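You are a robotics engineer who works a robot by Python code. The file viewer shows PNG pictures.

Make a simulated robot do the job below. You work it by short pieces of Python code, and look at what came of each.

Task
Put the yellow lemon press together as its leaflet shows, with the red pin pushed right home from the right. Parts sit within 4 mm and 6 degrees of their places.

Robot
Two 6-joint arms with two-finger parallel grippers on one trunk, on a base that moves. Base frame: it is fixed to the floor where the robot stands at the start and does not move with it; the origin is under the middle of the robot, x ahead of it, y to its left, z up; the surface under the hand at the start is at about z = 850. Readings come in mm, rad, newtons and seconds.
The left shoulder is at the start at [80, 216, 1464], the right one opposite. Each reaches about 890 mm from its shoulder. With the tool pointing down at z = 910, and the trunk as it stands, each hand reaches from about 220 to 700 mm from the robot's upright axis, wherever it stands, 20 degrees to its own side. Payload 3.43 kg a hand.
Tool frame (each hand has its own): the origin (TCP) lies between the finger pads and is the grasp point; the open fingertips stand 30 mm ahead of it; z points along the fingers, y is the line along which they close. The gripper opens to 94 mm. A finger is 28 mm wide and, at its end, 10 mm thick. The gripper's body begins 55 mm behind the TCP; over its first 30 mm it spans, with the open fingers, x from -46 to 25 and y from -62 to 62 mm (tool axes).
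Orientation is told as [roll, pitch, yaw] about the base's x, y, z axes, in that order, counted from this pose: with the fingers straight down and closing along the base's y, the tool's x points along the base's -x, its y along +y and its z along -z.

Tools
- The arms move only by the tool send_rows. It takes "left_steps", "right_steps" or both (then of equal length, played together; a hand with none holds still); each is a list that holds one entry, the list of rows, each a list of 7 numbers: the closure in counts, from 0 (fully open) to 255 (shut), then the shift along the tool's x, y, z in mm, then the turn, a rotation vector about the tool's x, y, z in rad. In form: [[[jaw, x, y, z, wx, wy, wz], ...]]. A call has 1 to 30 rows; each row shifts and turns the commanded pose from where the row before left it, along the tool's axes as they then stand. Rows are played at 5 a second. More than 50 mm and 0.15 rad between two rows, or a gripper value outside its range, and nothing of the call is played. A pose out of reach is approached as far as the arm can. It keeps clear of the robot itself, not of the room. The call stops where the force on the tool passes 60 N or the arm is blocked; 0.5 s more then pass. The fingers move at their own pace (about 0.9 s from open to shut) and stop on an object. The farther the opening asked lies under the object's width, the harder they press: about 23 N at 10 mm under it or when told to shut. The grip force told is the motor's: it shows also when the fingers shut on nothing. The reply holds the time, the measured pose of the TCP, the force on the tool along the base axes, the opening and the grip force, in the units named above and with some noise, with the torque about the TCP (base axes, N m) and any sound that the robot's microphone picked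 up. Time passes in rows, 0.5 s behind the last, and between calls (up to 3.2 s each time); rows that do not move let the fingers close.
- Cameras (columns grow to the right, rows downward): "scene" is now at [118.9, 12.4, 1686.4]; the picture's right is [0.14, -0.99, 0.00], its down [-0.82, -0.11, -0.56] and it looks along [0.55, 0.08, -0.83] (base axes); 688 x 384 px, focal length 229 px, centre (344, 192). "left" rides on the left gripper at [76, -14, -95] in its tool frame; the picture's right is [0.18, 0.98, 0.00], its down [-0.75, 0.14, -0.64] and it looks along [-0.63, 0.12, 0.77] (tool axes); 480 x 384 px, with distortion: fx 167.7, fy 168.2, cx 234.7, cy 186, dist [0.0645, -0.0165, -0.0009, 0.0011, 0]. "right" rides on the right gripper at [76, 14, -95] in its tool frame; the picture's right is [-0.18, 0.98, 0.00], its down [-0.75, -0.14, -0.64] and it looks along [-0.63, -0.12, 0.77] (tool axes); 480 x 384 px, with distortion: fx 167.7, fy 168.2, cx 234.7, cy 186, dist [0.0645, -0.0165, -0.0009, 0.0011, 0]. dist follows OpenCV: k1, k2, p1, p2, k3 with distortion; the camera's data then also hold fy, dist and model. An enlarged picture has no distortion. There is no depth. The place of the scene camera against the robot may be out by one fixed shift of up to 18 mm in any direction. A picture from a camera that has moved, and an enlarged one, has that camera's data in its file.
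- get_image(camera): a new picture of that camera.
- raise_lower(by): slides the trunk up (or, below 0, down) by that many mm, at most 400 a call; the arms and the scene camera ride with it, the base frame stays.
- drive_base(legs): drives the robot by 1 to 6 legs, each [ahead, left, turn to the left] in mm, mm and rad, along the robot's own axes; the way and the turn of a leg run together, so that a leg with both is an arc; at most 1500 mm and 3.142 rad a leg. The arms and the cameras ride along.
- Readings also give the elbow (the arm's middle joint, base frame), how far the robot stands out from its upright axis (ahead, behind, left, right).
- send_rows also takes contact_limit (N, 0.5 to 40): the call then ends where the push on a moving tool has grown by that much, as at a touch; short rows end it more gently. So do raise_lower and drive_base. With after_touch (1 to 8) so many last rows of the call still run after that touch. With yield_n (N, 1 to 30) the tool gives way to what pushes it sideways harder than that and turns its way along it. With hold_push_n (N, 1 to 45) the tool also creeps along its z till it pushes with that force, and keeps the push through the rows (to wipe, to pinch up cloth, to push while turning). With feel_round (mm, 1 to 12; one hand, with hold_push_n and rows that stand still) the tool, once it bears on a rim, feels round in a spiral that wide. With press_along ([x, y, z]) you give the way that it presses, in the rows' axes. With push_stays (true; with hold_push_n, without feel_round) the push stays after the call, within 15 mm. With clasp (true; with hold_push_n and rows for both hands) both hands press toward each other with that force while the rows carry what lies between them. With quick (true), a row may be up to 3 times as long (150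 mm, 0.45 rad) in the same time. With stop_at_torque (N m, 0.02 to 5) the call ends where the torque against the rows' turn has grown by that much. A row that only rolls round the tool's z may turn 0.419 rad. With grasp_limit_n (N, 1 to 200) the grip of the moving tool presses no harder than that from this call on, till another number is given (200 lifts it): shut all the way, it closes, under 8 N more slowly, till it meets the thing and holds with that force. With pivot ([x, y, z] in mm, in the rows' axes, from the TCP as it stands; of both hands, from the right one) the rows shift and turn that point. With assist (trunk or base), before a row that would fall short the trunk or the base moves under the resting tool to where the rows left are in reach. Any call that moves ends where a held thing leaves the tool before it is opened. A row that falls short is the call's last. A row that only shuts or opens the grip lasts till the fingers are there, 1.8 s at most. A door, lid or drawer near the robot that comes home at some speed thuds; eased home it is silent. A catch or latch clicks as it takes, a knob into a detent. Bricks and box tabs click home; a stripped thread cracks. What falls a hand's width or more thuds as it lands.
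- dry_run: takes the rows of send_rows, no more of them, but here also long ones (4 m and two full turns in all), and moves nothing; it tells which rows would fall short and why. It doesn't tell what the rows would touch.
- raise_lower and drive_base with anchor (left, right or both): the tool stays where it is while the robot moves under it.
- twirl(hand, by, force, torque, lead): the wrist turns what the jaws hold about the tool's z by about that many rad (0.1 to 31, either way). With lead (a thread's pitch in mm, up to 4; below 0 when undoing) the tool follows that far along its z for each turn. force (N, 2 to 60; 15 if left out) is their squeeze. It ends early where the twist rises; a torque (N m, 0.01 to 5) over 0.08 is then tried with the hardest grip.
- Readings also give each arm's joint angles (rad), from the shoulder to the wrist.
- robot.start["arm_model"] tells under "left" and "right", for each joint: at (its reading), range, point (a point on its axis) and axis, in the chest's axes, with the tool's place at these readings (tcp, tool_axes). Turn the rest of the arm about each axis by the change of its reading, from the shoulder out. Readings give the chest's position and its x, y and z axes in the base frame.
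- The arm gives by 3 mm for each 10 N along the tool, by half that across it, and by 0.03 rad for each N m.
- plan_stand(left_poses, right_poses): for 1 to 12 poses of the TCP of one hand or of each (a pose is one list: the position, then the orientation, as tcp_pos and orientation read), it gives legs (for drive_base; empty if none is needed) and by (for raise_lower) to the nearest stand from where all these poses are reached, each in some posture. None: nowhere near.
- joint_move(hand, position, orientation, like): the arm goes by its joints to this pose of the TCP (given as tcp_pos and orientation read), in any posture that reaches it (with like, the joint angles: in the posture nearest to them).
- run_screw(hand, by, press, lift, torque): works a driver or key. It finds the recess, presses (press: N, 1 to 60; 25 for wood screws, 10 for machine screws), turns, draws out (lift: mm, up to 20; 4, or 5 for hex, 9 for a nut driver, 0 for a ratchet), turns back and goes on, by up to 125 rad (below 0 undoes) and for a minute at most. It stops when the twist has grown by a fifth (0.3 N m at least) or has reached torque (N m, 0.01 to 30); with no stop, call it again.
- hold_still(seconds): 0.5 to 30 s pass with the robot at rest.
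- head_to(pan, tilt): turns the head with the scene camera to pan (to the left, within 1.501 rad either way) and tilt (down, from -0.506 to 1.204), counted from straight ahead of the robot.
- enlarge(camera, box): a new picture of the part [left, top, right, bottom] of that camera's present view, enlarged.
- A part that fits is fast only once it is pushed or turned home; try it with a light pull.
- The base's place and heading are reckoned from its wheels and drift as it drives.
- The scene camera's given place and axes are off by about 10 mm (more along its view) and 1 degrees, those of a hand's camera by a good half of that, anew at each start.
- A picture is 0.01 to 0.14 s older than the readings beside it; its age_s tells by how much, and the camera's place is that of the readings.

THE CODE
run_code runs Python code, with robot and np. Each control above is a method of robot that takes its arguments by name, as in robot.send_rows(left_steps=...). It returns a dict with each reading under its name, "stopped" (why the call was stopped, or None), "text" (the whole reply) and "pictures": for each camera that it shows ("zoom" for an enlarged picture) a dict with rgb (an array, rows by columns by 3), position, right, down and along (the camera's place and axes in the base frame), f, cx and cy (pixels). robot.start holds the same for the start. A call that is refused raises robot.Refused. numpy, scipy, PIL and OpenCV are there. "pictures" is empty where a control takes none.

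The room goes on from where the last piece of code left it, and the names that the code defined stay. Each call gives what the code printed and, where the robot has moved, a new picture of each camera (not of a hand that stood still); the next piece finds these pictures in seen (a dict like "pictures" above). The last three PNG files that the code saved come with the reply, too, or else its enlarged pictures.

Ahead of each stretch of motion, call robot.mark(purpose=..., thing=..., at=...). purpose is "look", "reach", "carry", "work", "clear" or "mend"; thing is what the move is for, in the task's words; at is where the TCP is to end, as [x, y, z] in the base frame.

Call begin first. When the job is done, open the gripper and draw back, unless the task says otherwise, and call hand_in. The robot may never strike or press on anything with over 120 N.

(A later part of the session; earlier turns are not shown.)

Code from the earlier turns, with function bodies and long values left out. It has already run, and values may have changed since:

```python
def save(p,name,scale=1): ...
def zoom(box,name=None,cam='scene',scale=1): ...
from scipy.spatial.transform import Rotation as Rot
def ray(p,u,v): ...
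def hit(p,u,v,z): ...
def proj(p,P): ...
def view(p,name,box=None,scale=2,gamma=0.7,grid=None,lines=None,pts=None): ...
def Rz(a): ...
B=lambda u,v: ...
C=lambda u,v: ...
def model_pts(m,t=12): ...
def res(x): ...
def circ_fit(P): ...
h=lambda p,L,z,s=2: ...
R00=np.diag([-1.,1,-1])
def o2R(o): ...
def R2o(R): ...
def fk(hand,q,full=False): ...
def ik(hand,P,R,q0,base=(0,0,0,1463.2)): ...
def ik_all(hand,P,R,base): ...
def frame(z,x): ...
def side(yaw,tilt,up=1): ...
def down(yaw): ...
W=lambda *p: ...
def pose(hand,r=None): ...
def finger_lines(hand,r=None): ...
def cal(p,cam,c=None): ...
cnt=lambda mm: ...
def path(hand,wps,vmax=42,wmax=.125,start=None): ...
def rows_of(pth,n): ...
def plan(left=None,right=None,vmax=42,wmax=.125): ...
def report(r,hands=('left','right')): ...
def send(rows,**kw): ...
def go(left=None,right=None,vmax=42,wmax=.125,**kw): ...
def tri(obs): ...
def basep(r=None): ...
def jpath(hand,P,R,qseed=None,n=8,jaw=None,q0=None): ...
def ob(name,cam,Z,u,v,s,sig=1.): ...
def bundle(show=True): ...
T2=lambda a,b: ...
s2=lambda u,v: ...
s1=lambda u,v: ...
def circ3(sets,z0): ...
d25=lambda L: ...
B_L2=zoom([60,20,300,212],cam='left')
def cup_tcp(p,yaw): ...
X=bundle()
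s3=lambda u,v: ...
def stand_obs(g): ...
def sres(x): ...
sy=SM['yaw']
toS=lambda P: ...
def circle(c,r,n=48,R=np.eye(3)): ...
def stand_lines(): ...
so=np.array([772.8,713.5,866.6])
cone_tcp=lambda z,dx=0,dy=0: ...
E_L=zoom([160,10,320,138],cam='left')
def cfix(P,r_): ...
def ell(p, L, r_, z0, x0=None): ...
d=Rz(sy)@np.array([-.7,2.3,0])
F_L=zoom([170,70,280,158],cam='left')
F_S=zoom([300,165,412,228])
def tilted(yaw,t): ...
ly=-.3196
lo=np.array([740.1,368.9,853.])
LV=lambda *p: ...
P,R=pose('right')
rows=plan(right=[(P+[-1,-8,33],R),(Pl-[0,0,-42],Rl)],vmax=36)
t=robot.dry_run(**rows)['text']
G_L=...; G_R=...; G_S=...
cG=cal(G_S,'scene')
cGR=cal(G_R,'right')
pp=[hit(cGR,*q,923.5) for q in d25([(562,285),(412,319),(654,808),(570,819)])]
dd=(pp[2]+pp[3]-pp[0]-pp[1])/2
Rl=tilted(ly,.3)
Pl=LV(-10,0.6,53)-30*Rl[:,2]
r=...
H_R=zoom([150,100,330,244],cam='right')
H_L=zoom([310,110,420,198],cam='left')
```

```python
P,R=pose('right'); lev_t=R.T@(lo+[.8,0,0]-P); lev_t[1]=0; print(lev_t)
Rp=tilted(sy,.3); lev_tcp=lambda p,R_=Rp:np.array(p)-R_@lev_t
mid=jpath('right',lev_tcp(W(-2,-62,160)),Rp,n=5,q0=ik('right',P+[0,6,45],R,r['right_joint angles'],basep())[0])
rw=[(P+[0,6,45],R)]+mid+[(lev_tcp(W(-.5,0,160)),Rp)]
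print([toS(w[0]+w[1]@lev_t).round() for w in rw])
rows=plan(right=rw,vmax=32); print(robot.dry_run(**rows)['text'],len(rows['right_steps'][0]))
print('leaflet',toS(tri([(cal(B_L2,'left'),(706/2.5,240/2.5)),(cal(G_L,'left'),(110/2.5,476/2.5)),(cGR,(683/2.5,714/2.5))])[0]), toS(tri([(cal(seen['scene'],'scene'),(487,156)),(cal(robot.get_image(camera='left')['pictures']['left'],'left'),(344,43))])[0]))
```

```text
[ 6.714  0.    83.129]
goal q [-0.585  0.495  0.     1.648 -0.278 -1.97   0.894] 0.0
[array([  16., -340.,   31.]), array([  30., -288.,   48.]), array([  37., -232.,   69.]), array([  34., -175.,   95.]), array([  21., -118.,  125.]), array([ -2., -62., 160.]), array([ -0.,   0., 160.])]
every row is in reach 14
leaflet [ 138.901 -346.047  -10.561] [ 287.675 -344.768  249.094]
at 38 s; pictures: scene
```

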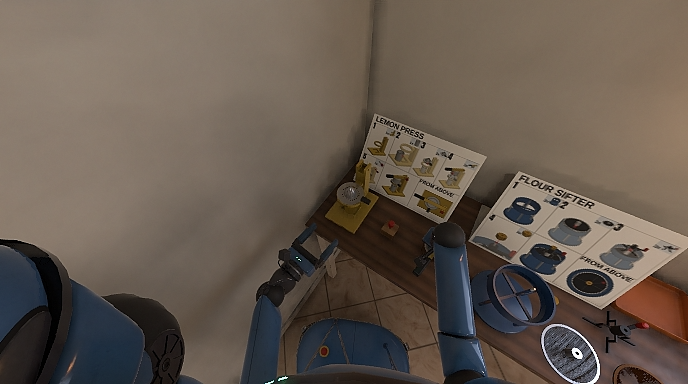

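```python
rw=[]
for p,yw,t_ in (((14,-336,35),ly+.01,.3),((22,-235,102),-.26,.34),((12,-125,150),-.19,.38),((0,-50,161),sy-.01,.32),((-.5,0,160),sy,.3)):
    R_=tilted(yw,t_); rw.append((lev_tcp(W(*p),R_),R_))
rows=plan(right=rw,vmax=32); t=robot.dry_run(**rows)['text']; print(t)
if 'every row' in t:
    robot.mark(purpose='carry',thing='lever of the lemon press',at=lev_tcp(W(0,0,115)).tolist())
    r=send(rows); r15=r
    I_R=zoom([150,100,330,244],cam='right'); view(cal(I_R,'right'),'a.png',scale=2.5,grid=40)
    I_L=zoom([150,15,300,135],cam='left'); view(cal(I_L,'left'),'b.png',scale=2.5,grid=40)
    I_S=zoom([280,150,430,234]); view(cal(I_S,'scene'),'c.png',box=[130,0,490,384],scale=3,grid=20)
```

```text
every row is in reach
stopped: None | t 41.3 | chest [235.1, 467.2, 1462.7]
right [754.9, 716.8, 1108.1] [-0.004, -0.299, -0.136] F [-0.2, 0.3, -3.7] T [0.02, -0.03, 0.03] open 21.7 22.7 q [-0.644, 0.639, 0.0, 1.398, -0.279, -1.887, 0.974]
right joints allow a turn about the tool's z of [1.92, -3.84]
at 41 s; pictures: scene, right, a.png, b.png, c.png
```

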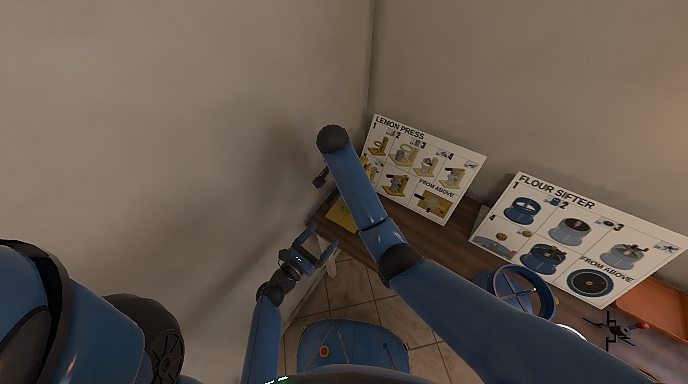

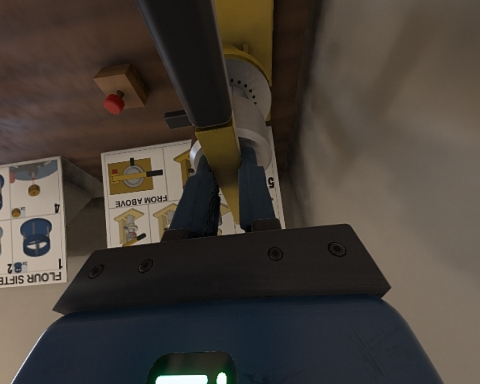

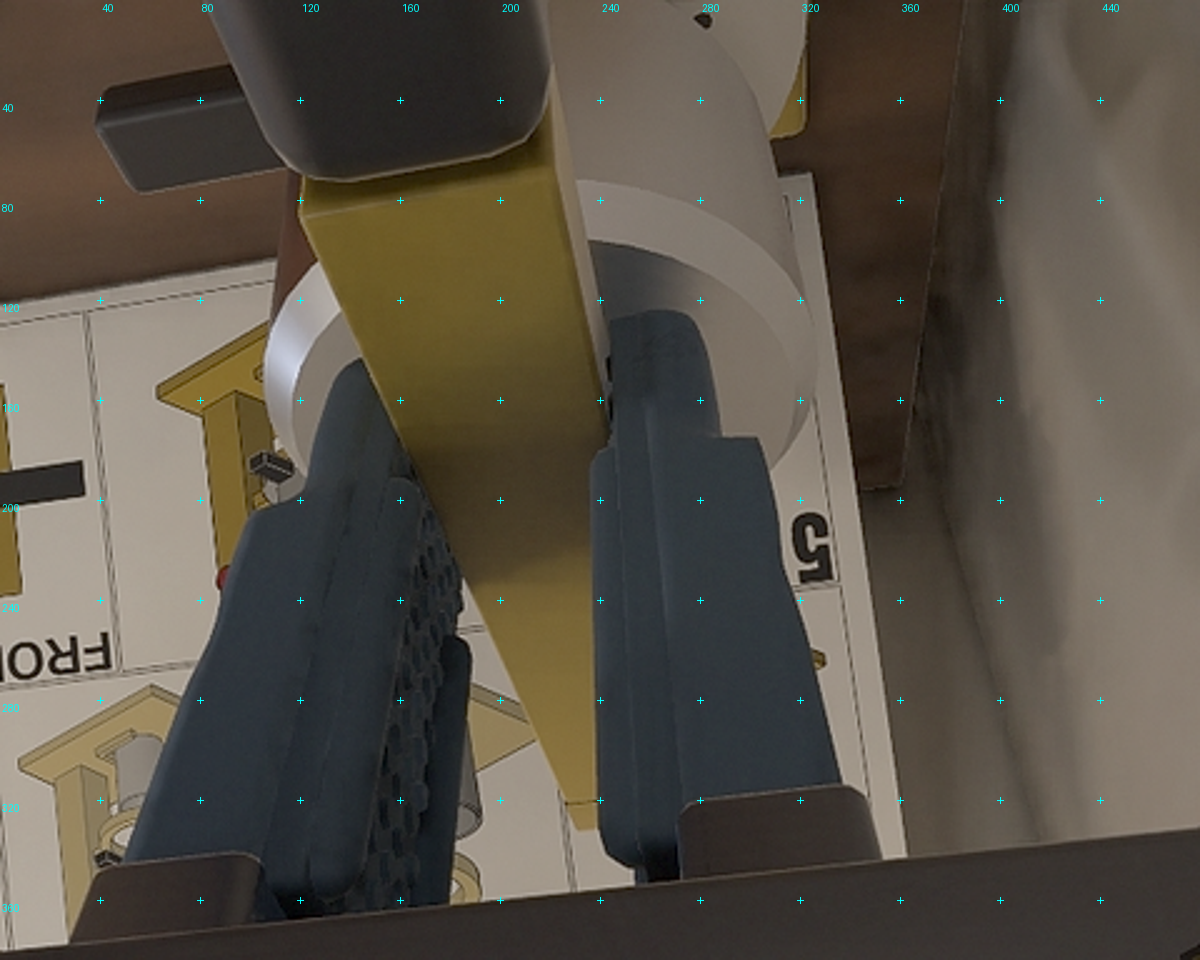

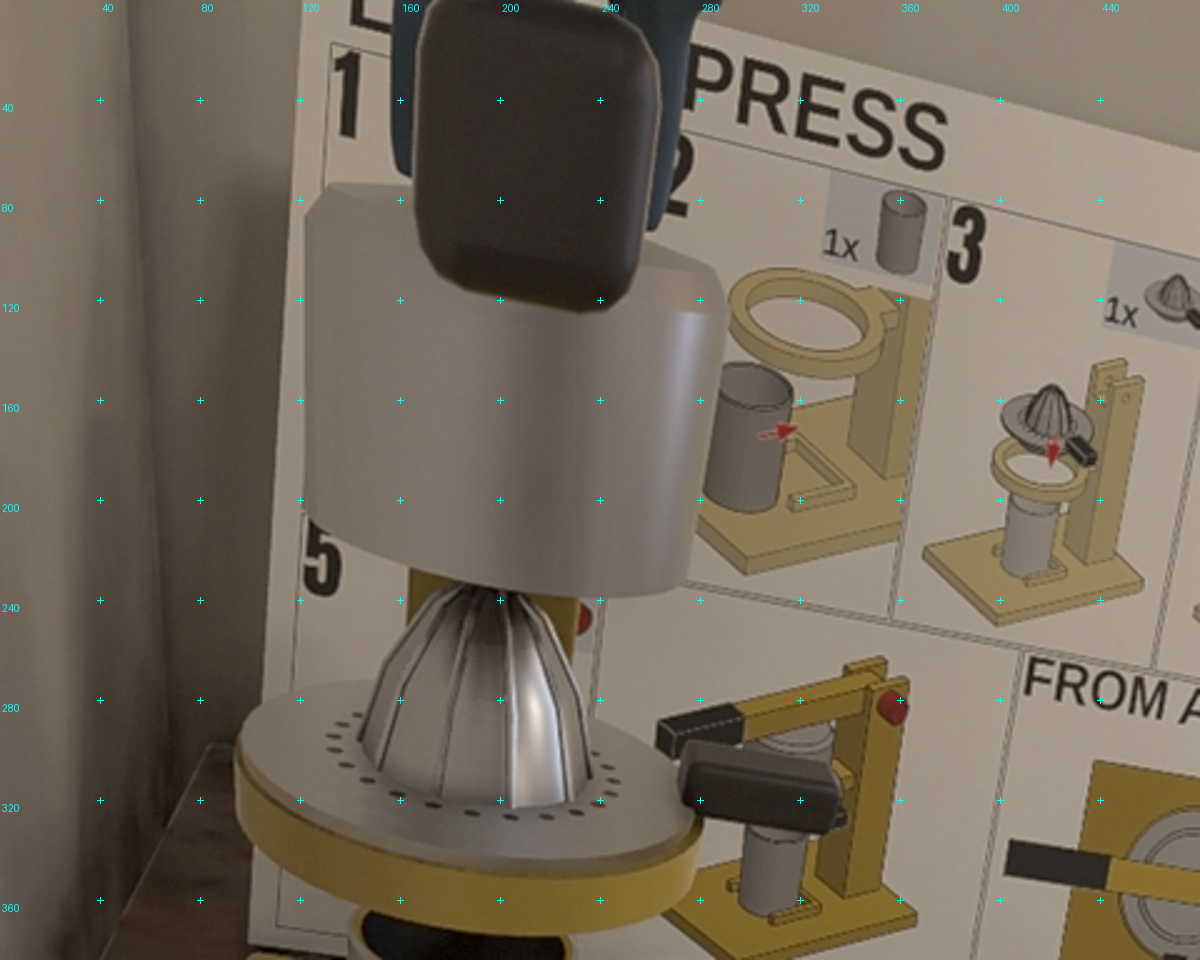

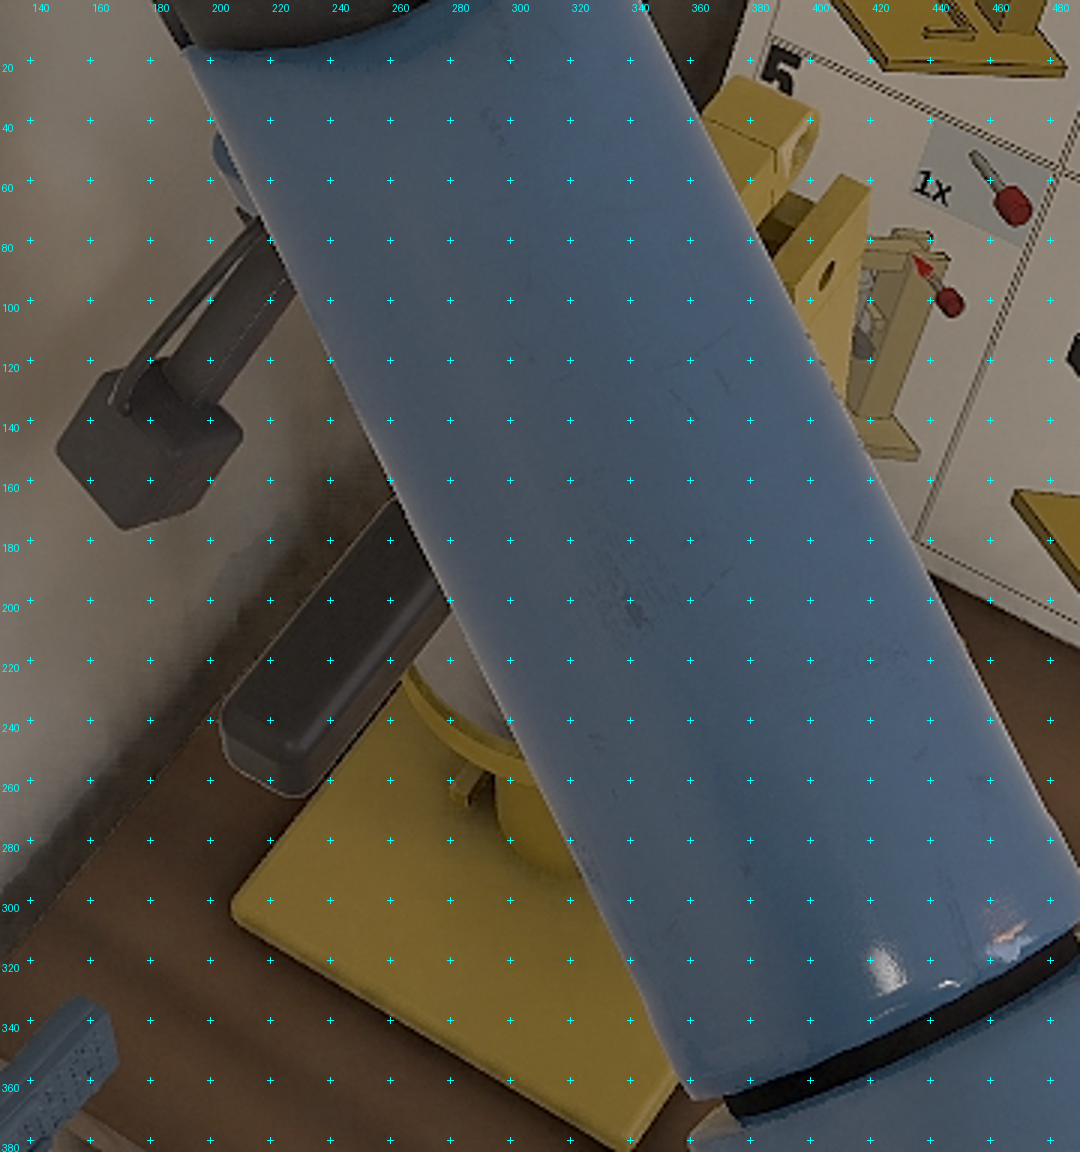

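```python
I_S2=zoom([330,146,410,190]); cI2=cal(I_S2,'scene'); cI=cal(I_S,'scene'); cIL=cal(I_L,'left')
def lever_lines(o,Rm,col=(255,0,255)):
    w=lambda A:np.array(o)+np.array(A,float)@Rm.T
    L=[w([(-59,11,70.5),(72.6,11,70.5),(72.6,-11,70.5),(-59,-11,70.5),(-59,11,70.5)]),w([(72.6,-11,70.5),(72.6,-11,46.5),(-59,-11,46.5)]),circle(o,38,R=Rm),circle(w([(0,0,46.5)])[0],33.6,R=Rm)]
    Rh=Rm@Rot.from_euler('x',np.pi/2).as_matrix()
    L+=[circle(w([(85.4,-11,58.5)])[0],k,R=Rh) for k in (4.5,12)]
    return [(l,col) for l in L]
P,R=pose('right'); o=P+R@lev_t; Rm=R@Rp.T@Rz(sy); print(toS(o))
ln=stand_lines()+lever_lines(o,Rm)+[circle(W(0,0,113.4),50)]
view(cI2,'a.png',box=[200,20,480,300],scale=4,grid=20); view(cI2,'b.png',box=[200,20,480,300],scale=4,lines=ln); view(cIL,'c.png',box=[80,50,360,384],scale=3.3,lines=ln)
print(I_S2['position'],I_S2['along'],I_L['position'],E_L['position'])
```

```text
[ -0.114   0.51  160.082]
[ 344.   513.5 1686.4] [ 0.505  0.236 -0.83 ] [ 473.   757.2 1084.8] [ 472.6  757.1 1085. ]
at 41 s; pictures: a.png, b.png, c.png
```

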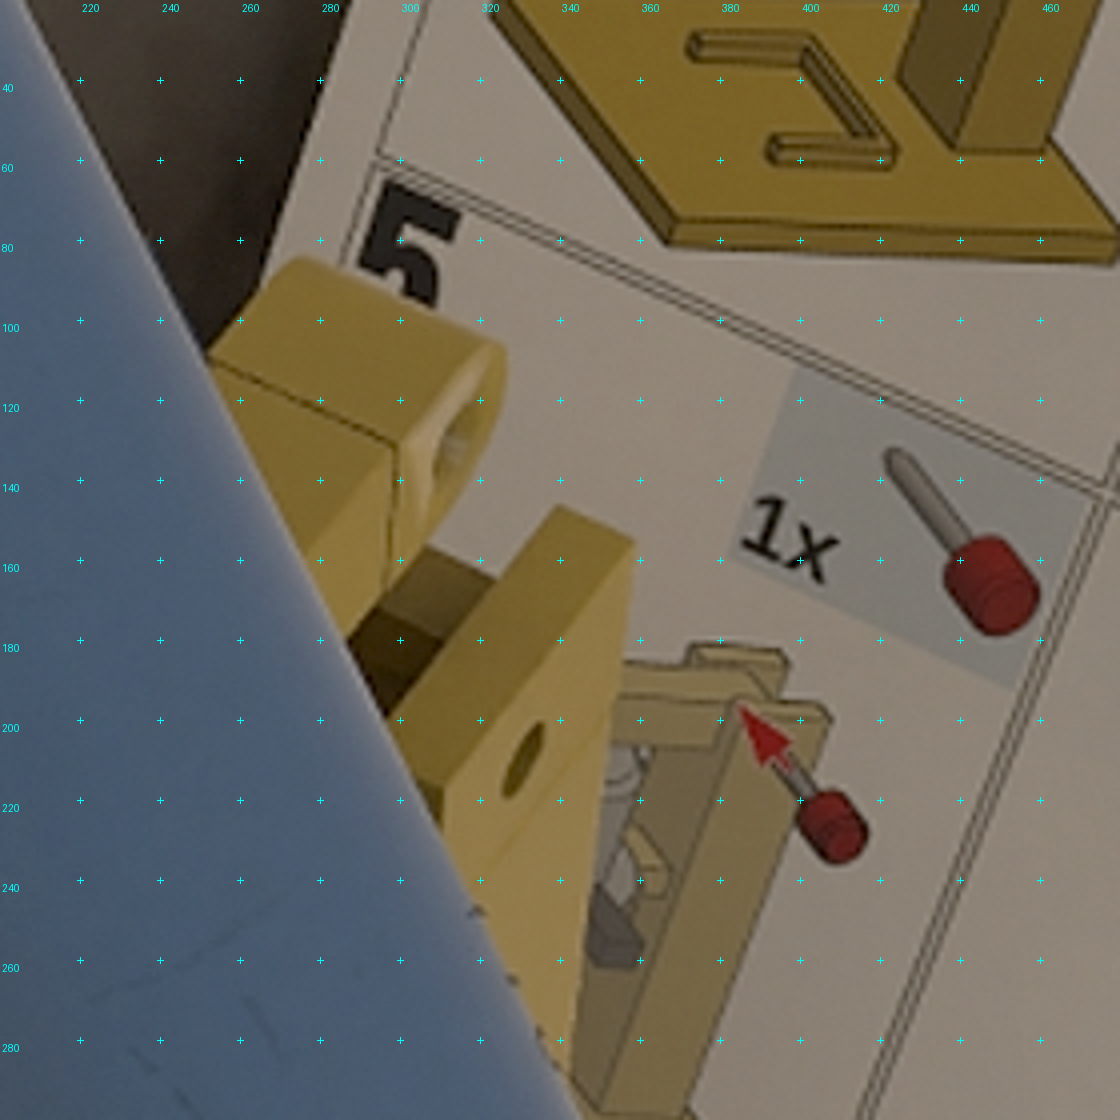

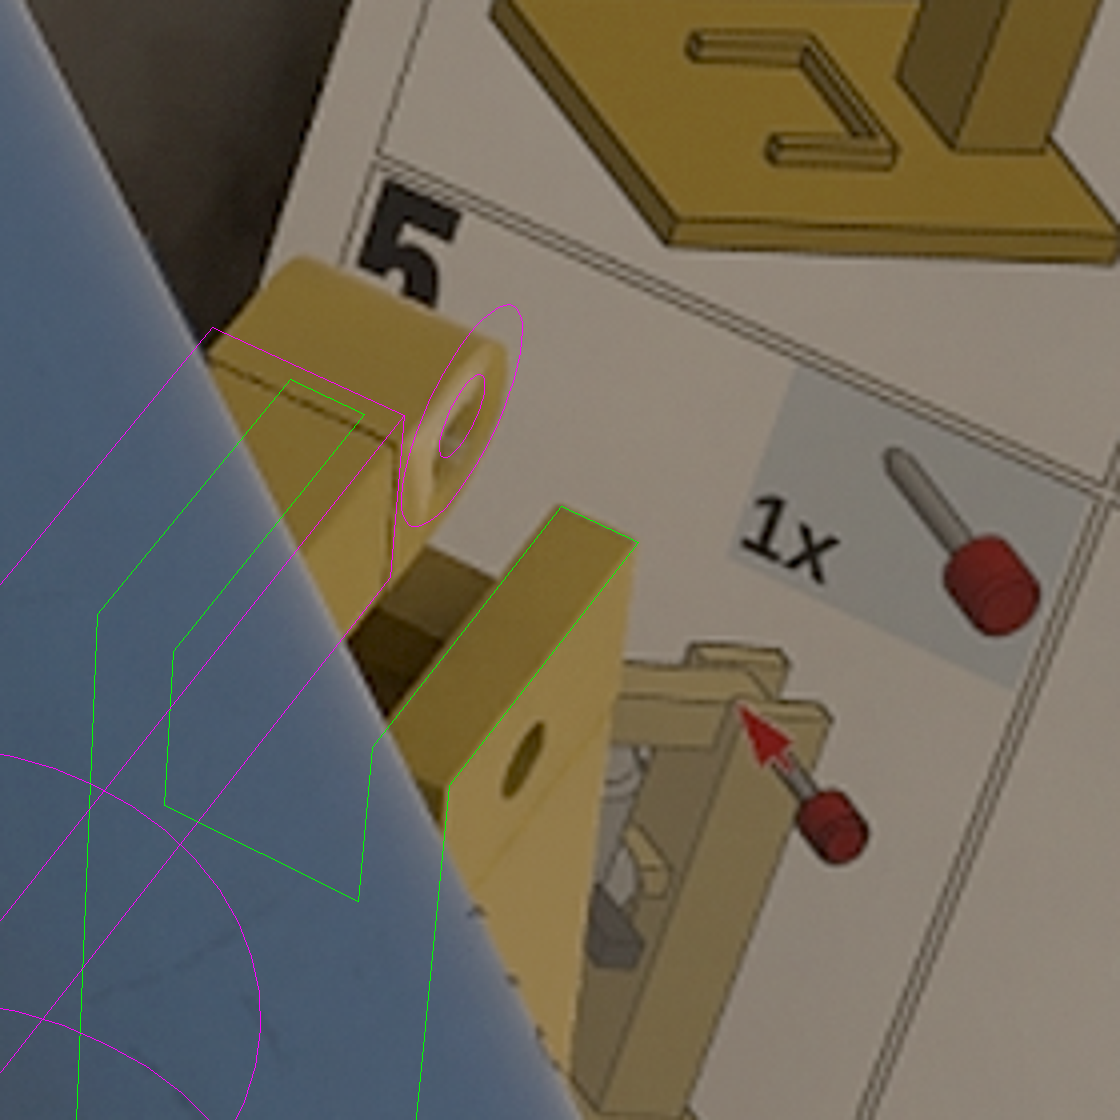

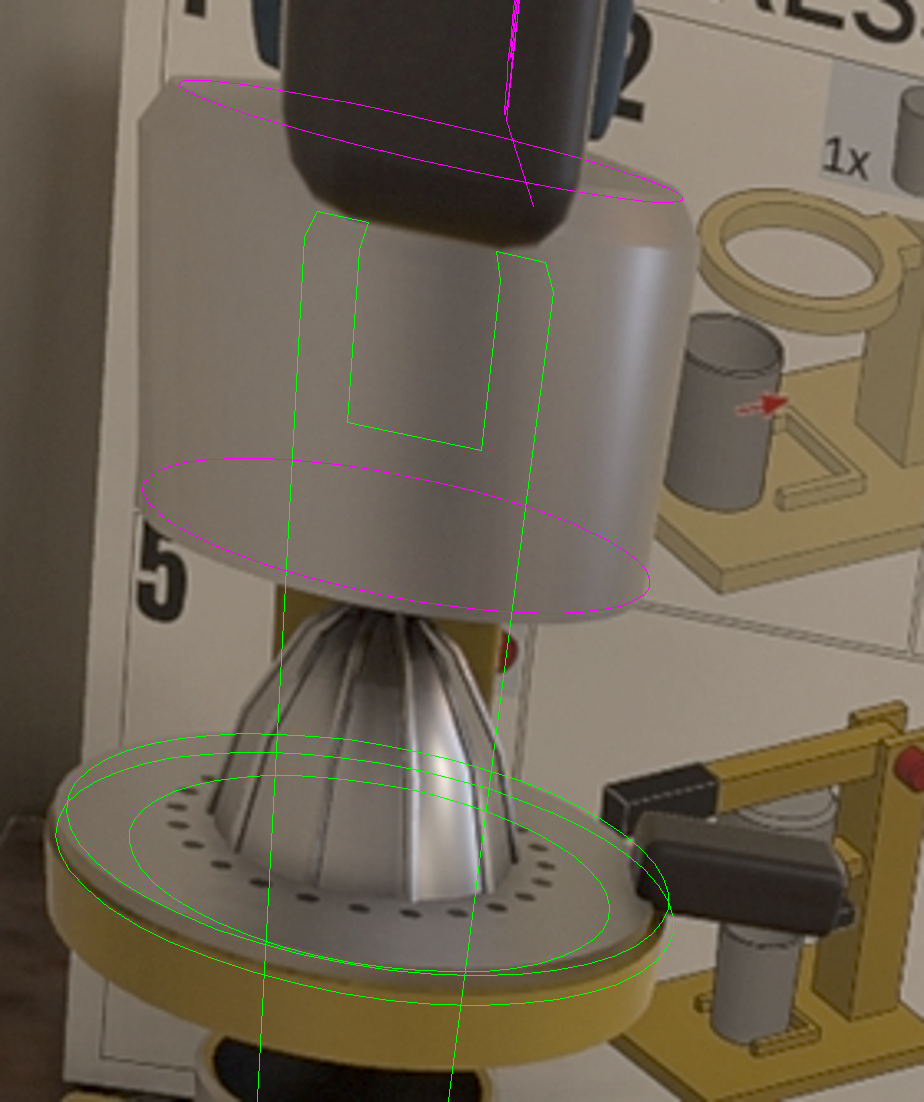

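```python
v4=lambda u,v:(200+u/4,20+v/4)
for zt in (229,230.5):
    print(zt,'seam',[toS(hit(cI2,*v4(*q),so[2]+zt)).round(1) for q in [(207,356),(395,446)]],'seam bottom',toS(hit(cI2,*v4(385,590),so[2]+zt-22)).round(1),'hole',toS(hit(cI2,*v4(455,438),so[2]+zt-11)).round(1))
    print('  handle end',[toS(hit(cI,*s3(*q),so[2]+zt-1)).round(1) for q in [(226,708),(393,497),(296,746),(425,583)]])
print('cheek',[toS(hit(cI2,*v4(*q),so[2]+186.5)).round(1) for q in [(559,504),(636,541),(445,787)]],'hole',toS(hit(cI2,*v4(524,760),so[2]+172.4)).round(1))
cIR=cal(zoom([190,30,290,110],cam='right'),'right'); view(cIR,'a.png',scale=2.5,lines=ln,grid=40)
cIR0=cal(I_R,'right'); view(cIR0,'b.png',scale=2.5,lines=ln)
```

```text
229 seam [array([ 70.1,  11.1, 229. ]), array([ 69.9, -10.6, 229. ])] seam bottom [ 70.5 -10.6 207. ] hole [ 82.9 -10.6 218. ]
  handle end [array([-133.7,    8.4,  228. ]), array([-67.1,   9.8, 228. ]), array([-133.3,  -10.1,  228. ]), array([-82.8,  -9.7, 228. ])]
230.5 seam [array([ 68.9,  10.4, 230.5]), array([ 68.7, -11.2, 230.5])] seam bottom [ 69.3 -11.2 208.5] hole [ 81.7 -11.2 219.5]
  handle end [array([-134.4,    7.7,  229.5]), array([-68. ,   9.1, 229.5]), array([-134. ,  -10.7,  229.5]), array([-83.6, -10.3, 229.5])]
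cheek [array([106.4, -11.9, 186.5]), array([106.3, -21.2, 186.5]), array([ 66.9, -21.1, 186.5])] hole [ 85.  -21.1 172.4]
at 41 s; pictures: a.png, b.png
```

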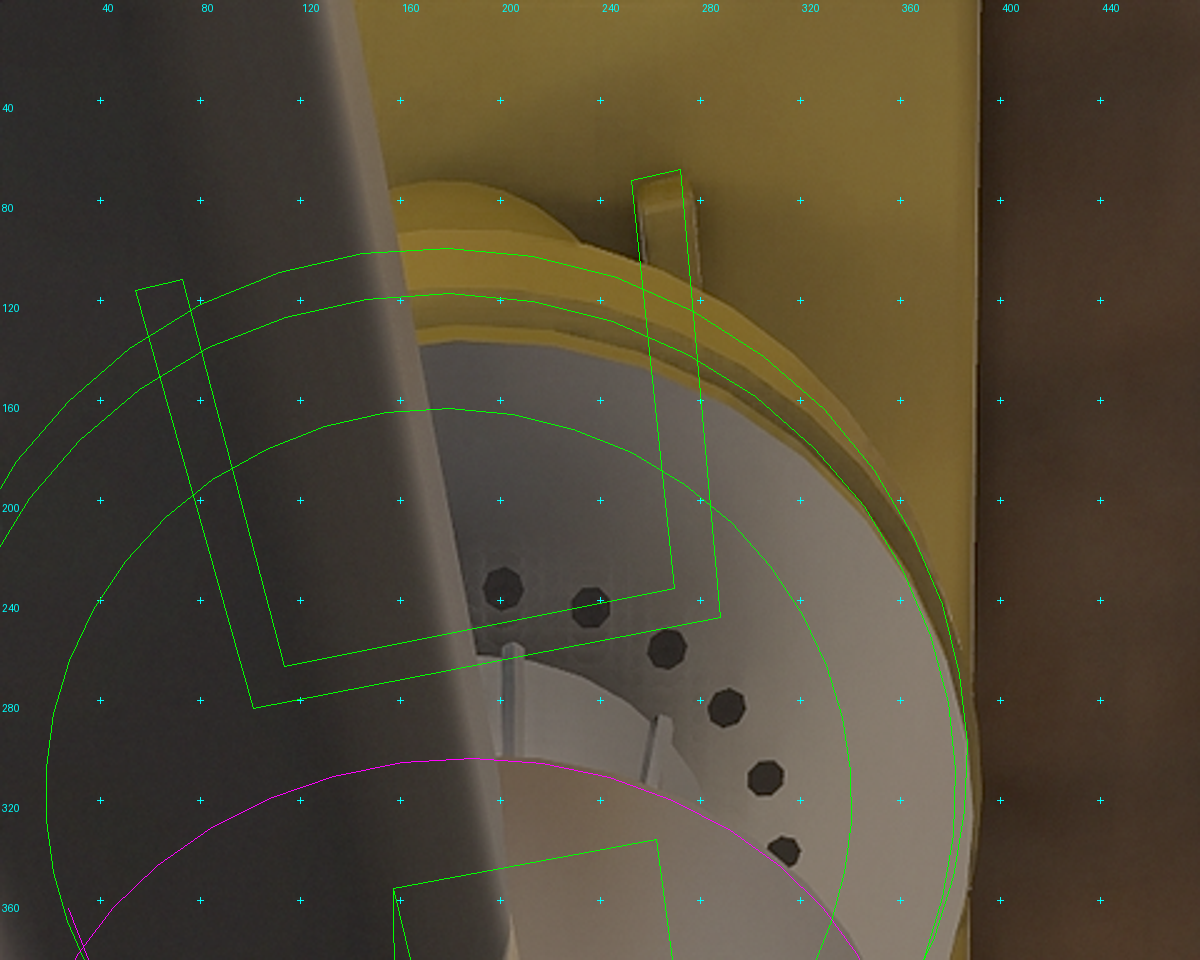

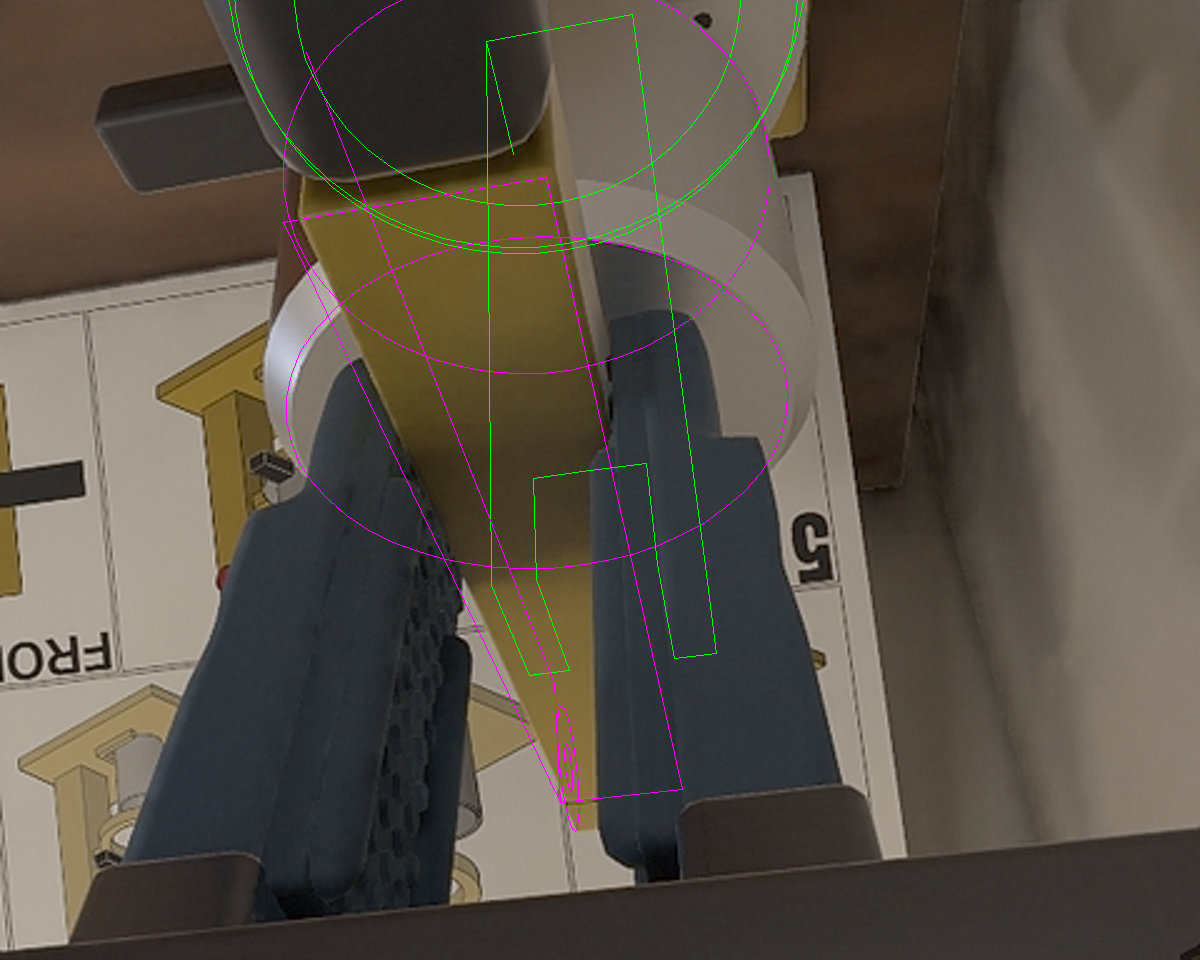

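```python
P,R=pose('right'); d=Rz(sy)@np.array([2.4,.7,0])
r=go(right=[(P+d+[0,0,-12],R),(P+d+[0,0,-48],R)],vmax=4.8,contact_limit=4); r16=r
print(Rz(sy).T@(pose('right')[0]-P))
def lookfork():
    global J_S,J_L,cJ,cJL
    J_S=zoom([330,146,410,190]); cJ=cal(J_S,'scene'); view(cJ,'a.png',box=[200,60,480,340],scale=4,grid=20)
    J_L=zoom([150,35,300,155],cam='left'); cJL=cal(J_L,'left'); view(cJL,'b.png',scale=2.5,grid=40)
lookfork()
```

```text
stopped: stopped in row 7 (right hand): the force on the tool changed by as much as was asked; the commanded pose now lies on the row's line, as far along as the tool got | t 43.1 | chest [233.4, 467.8, 1463.6]
right [757.4, 718.5, 1087.7] [-0.006, -0.296, -0.136] F [0.2, 1.3, -3.4] T [0.01, 0.06, -0.01] open 21.7 23.0 q [-0.641, 0.627, 0.0, 1.354, -0.272, -1.831, 0.986]
right joints allow a turn about the tool's z of [1.92, -3.84]
stopped in row 7 (right hand) the force on the tool changed by as much as was asked; the commanded pose now lies on the row's line, as far along as the tool got
[  2.238   2.033 -20.4  ]
at 43 s; pictures: scene, right, a.png, b.png
```

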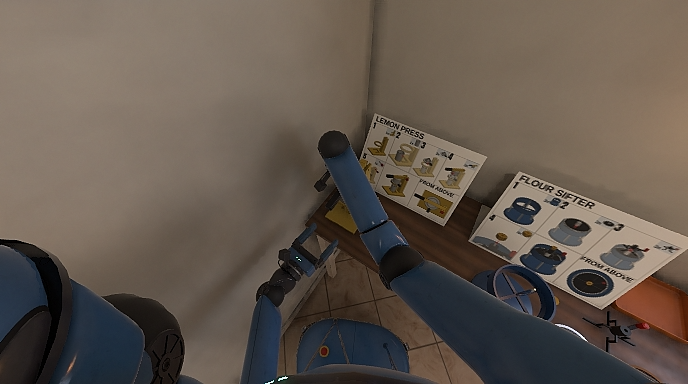

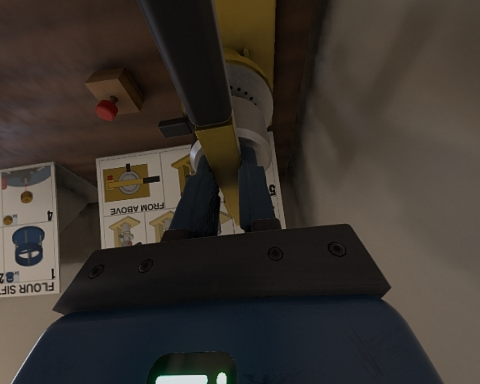

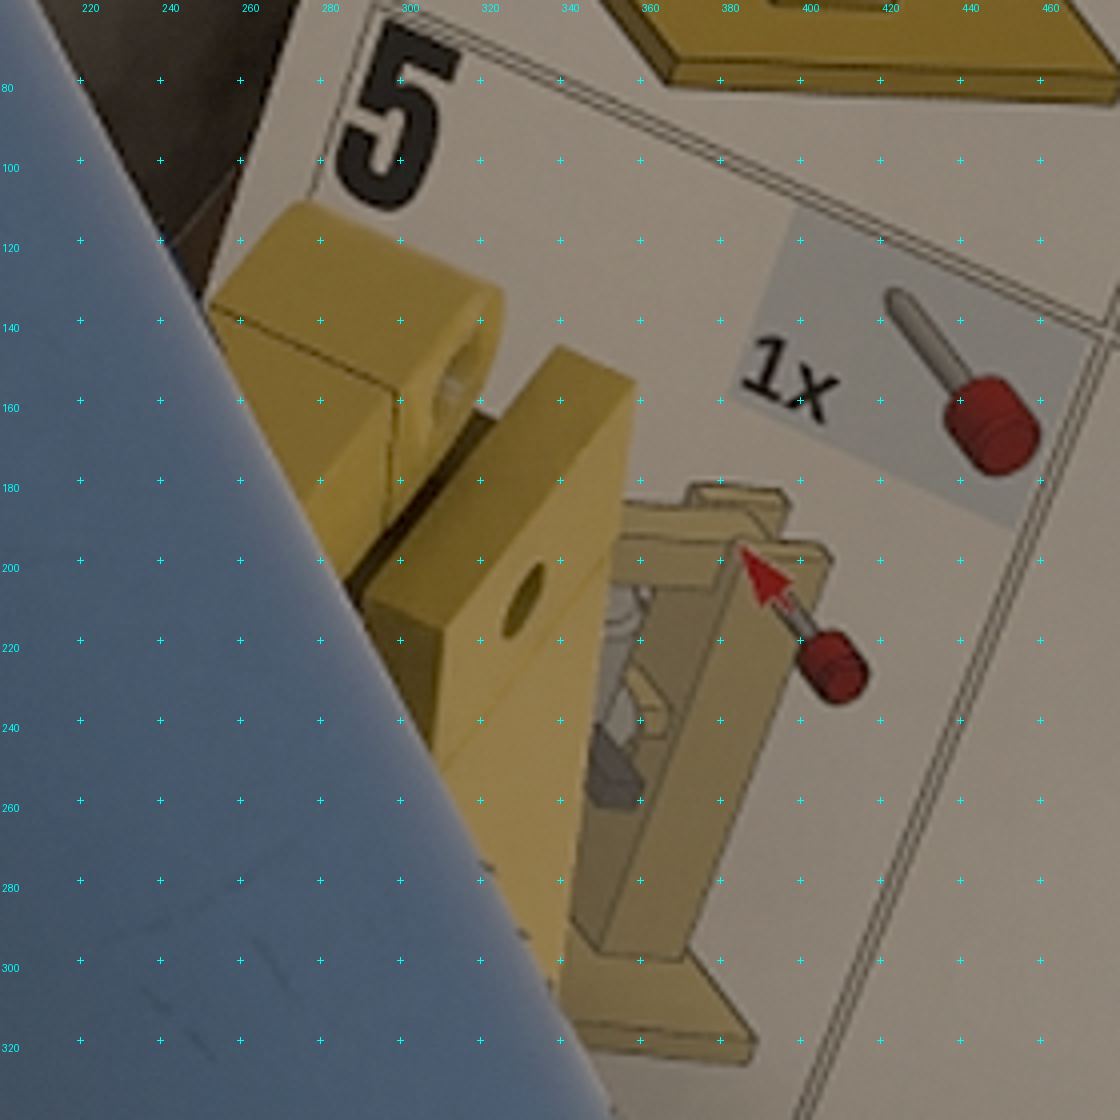

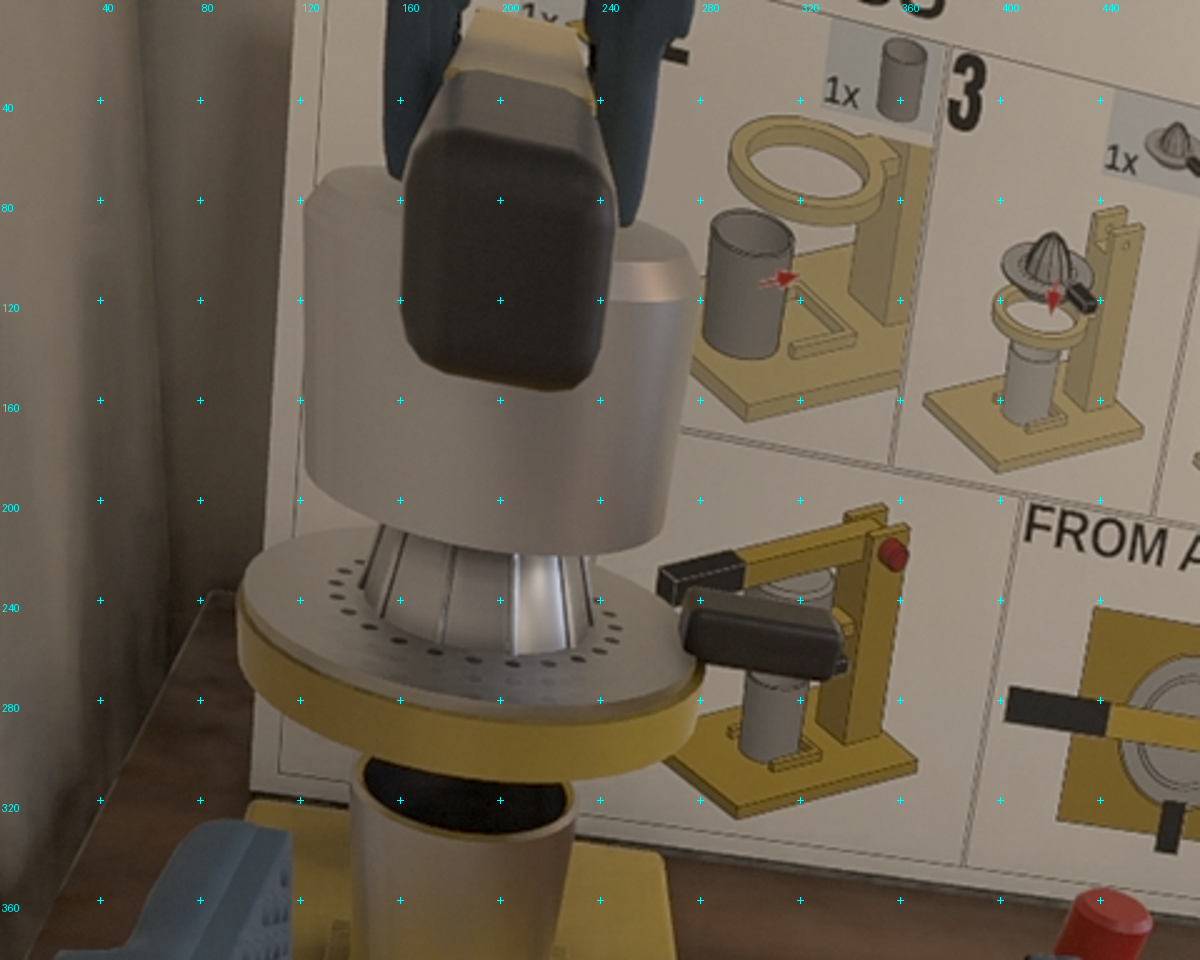

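```python
v5=lambda u,v:(200+u/4,60+v/4)
hs=lambda L,z:[toS(hit(cJ,*v5(*q),so[2]+z)).round(1) for q in L]
print('lever bottom edge',hs([(390,527),(345,580)],186.5),'cheek',hs([(365,595),(499,419),(560,344)],186.5))
print('seam',hs([(210,305),(396,392)],208.5),'hole',hs([(454,384)],197.5))
```

```text
lever bottom edge [array([ 75.4,  -9.6, 186.5]), array([ 66.9,  -9.3, 186.5])] cheek [array([ 66.3, -12. , 186.5]), array([ 94.1, -11.7, 186.5]), array([106.5, -11.8, 186.5])]
seam [array([ 74.2,  12.3, 208.5]), array([ 74.3,  -9.4, 208.5])] hole [array([ 87.1,  -9.6, 197.5])]
at 43 s; pictures: none, as the robot has not moved
```

```python
P,R=pose('right'); d=Rz(sy)@np.array([-1.5,-1.4,0])
r=go(right=[(P+d+[0,0,.3],R),(P+d+[0,0,-27],R)],vmax=3.5,contact_limit=4); r17=r
print(Rz(sy).T@(pose('right')[0]-P)); lookfork()
```

```text
stopped: stopped in row 10 (right hand): the force on the tool changed by as much as was asked; the commanded pose now lies on the row's line, as far along as the tool got | t 45.9 | chest [234.4, 467.8, 1462.2]
right [754.9, 717.0, 1064.2] [-0.006, -0.296, -0.136] F [-0.1, 0.1, -4.7] T [0.03, 0.05, 0.07] open 21.7 23.0 q [-0.642, 0.599, 0.0, 1.323, -0.269, -1.775, 1.004]
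right joints allow a turn about the tool's z of [1.92, -4.014]
stopped in row 10 (right hand) the force on the tool changed by as much as was asked; the commanded pose now lies on the row's line, as far along as the tool got
[ -2.266  -1.835 -23.5  ]
at 46 s; pictures: scene, right, a.png, b.png
```

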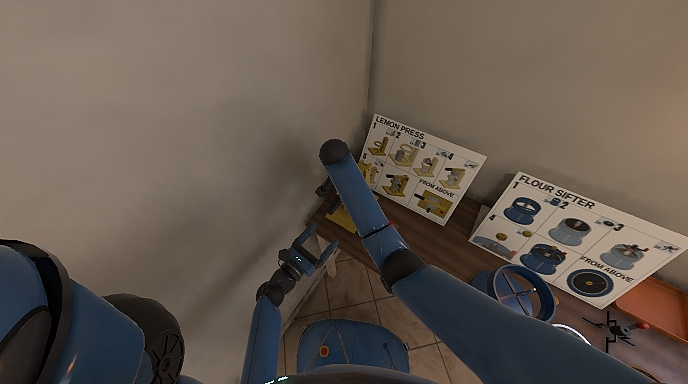

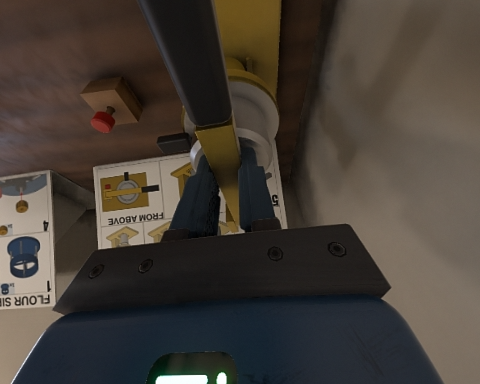

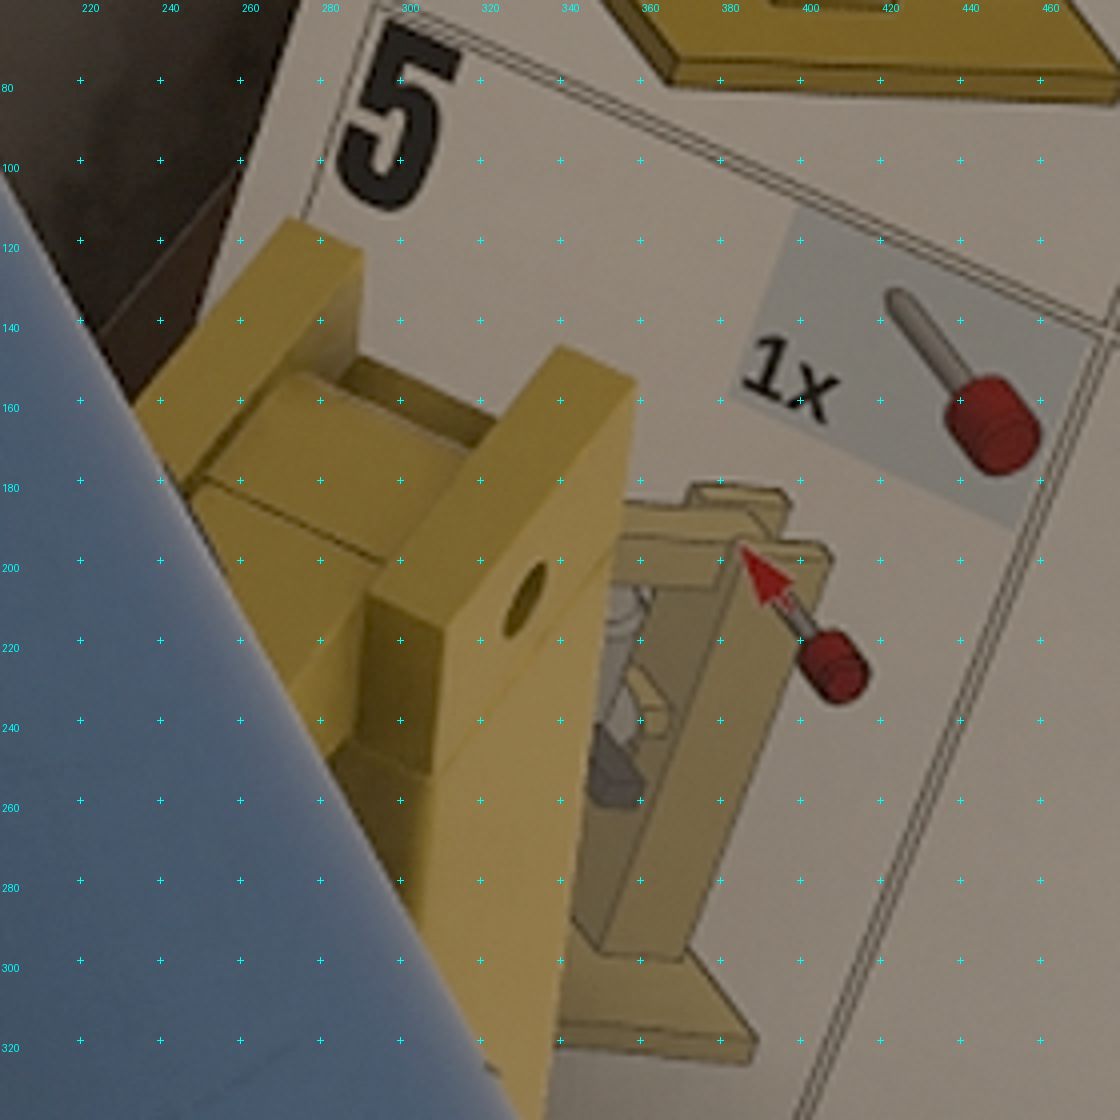

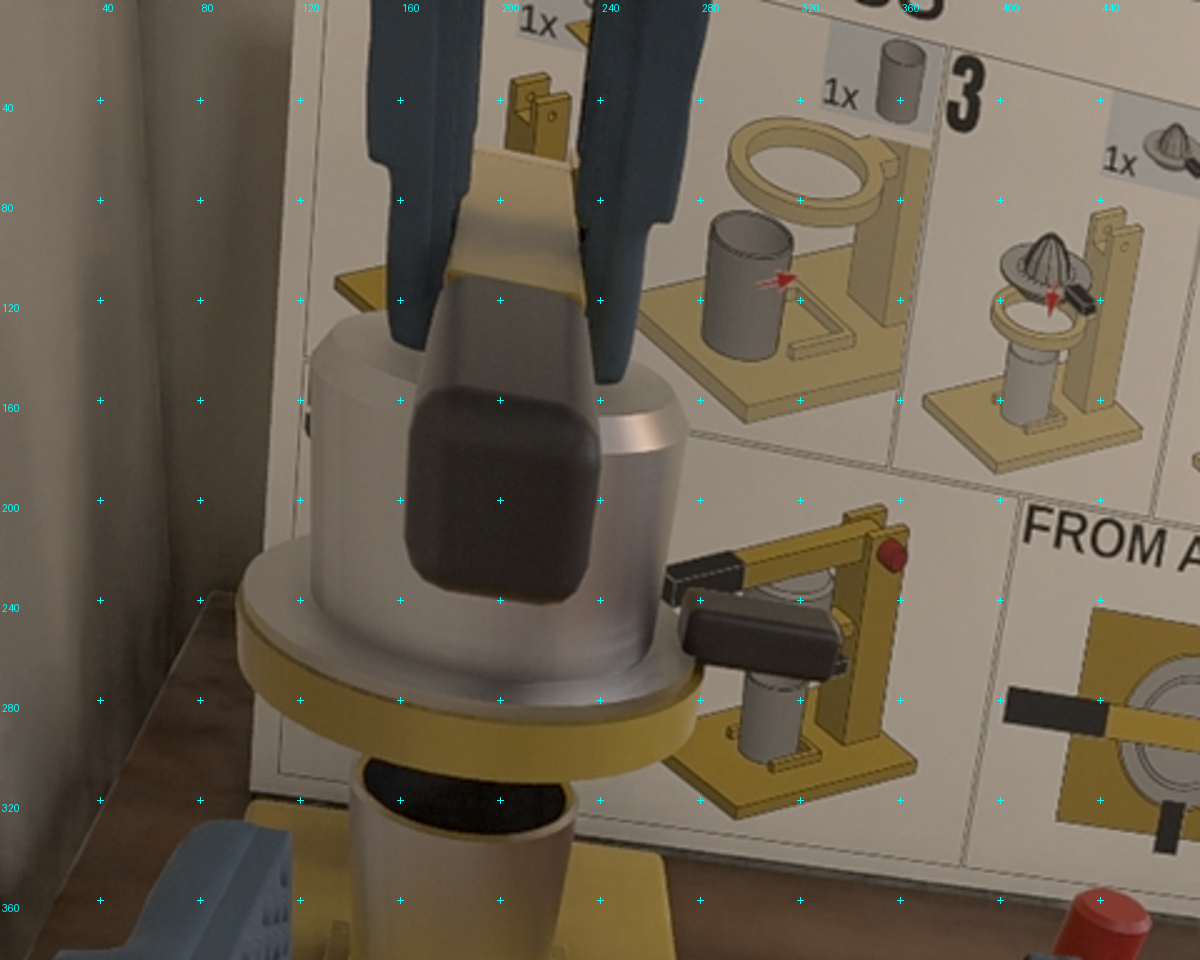

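```python
def hity(p,q,y):
    o,d=ray(p,*q); o=toS(o); d=Rz(sy).T@d; return (o+d*(y-o[1])/d[1]).round(1)
for z in (183,184,185): print(z,'seam',hs([(206,476),(384,561)],z),'right top edge',hs([(289,683),(362,592)],z))
print('cheek',hs([(372,594),(445,628),(560,345),(637,382),(363,251),(289,216)],186.5))
print('face',[hity(cJ,v5(*q),-21.2) for q in [(525,600),(431,778),(445,628),(545,566),(507,635)]])
print('lever bottom',hity(cJ,v5(332,760),-11),hity(cJ,v5(355,735),-11))
print('eye (earlier picture)',[hity(cI2,v4(*q),-10.6) for q in [(395,446),(385,590),(455,438),(503,347),(507,375),(490,440),(470,490),(440,535),(473,400),(438,478)]])
```

```text
183 seam [array([ 73.5,  11.4, 183. ]), array([ 73.6, -10. , 183. ])] right top edge [array([ 54.4, -10. , 183. ]), array([ 68.8, -10.2, 183. ])]
184 seam [array([ 72.7,  11. , 184. ]), array([ 72.8, -10.3, 184. ])] right top edge [array([ 53.7, -10.4, 184. ]), array([ 68. , -10.5, 184. ])]
185 seam [array([ 72. ,  10.6, 185. ]), array([ 72. , -10.7, 185. ])] right top edge [array([ 53. , -10.8, 185. ]), array([ 67.3, -10.9, 185. ])]
cheek [array([ 66.5, -12.5, 186.5]), array([ 66.6, -21. , 186.5]), array([106.1, -11.8, 186.5]), array([106. , -21.1, 186.5]), array([106.3,  12.2, 186.5]), array([106.4,  21.3, 186.5])]
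face [array([ 84.6, -21.2, 172.8]), array([ 66.5, -21.2, 162.1]), array([ 66.3, -21.2, 187. ]), array([ 88.5, -21.2, 174.4]), array([ 81.1, -21.2, 170.6])]
lever bottom [ 63.5 -11.  161.4] [ 68.3 -11.  160.5]
eye (earlier picture) [array([ 69.9, -10.6, 229. ]), array([ 70.5, -10.6, 207. ]), array([ 83. , -10.6, 217.9]), array([ 91.8, -10.6, 223.1]), array([ 93.4, -10.6, 217.6]), array([ 91. , -10.6, 210.1]), array([ 87.5, -10.6, 205.8]), array([ 81.7, -10.6, 204.6]), array([ 86.2, -10.6, 220.5]), array([ 80. , -10.6, 214.8])]
at 46 s; pictures: none, as the robot has not moved
```

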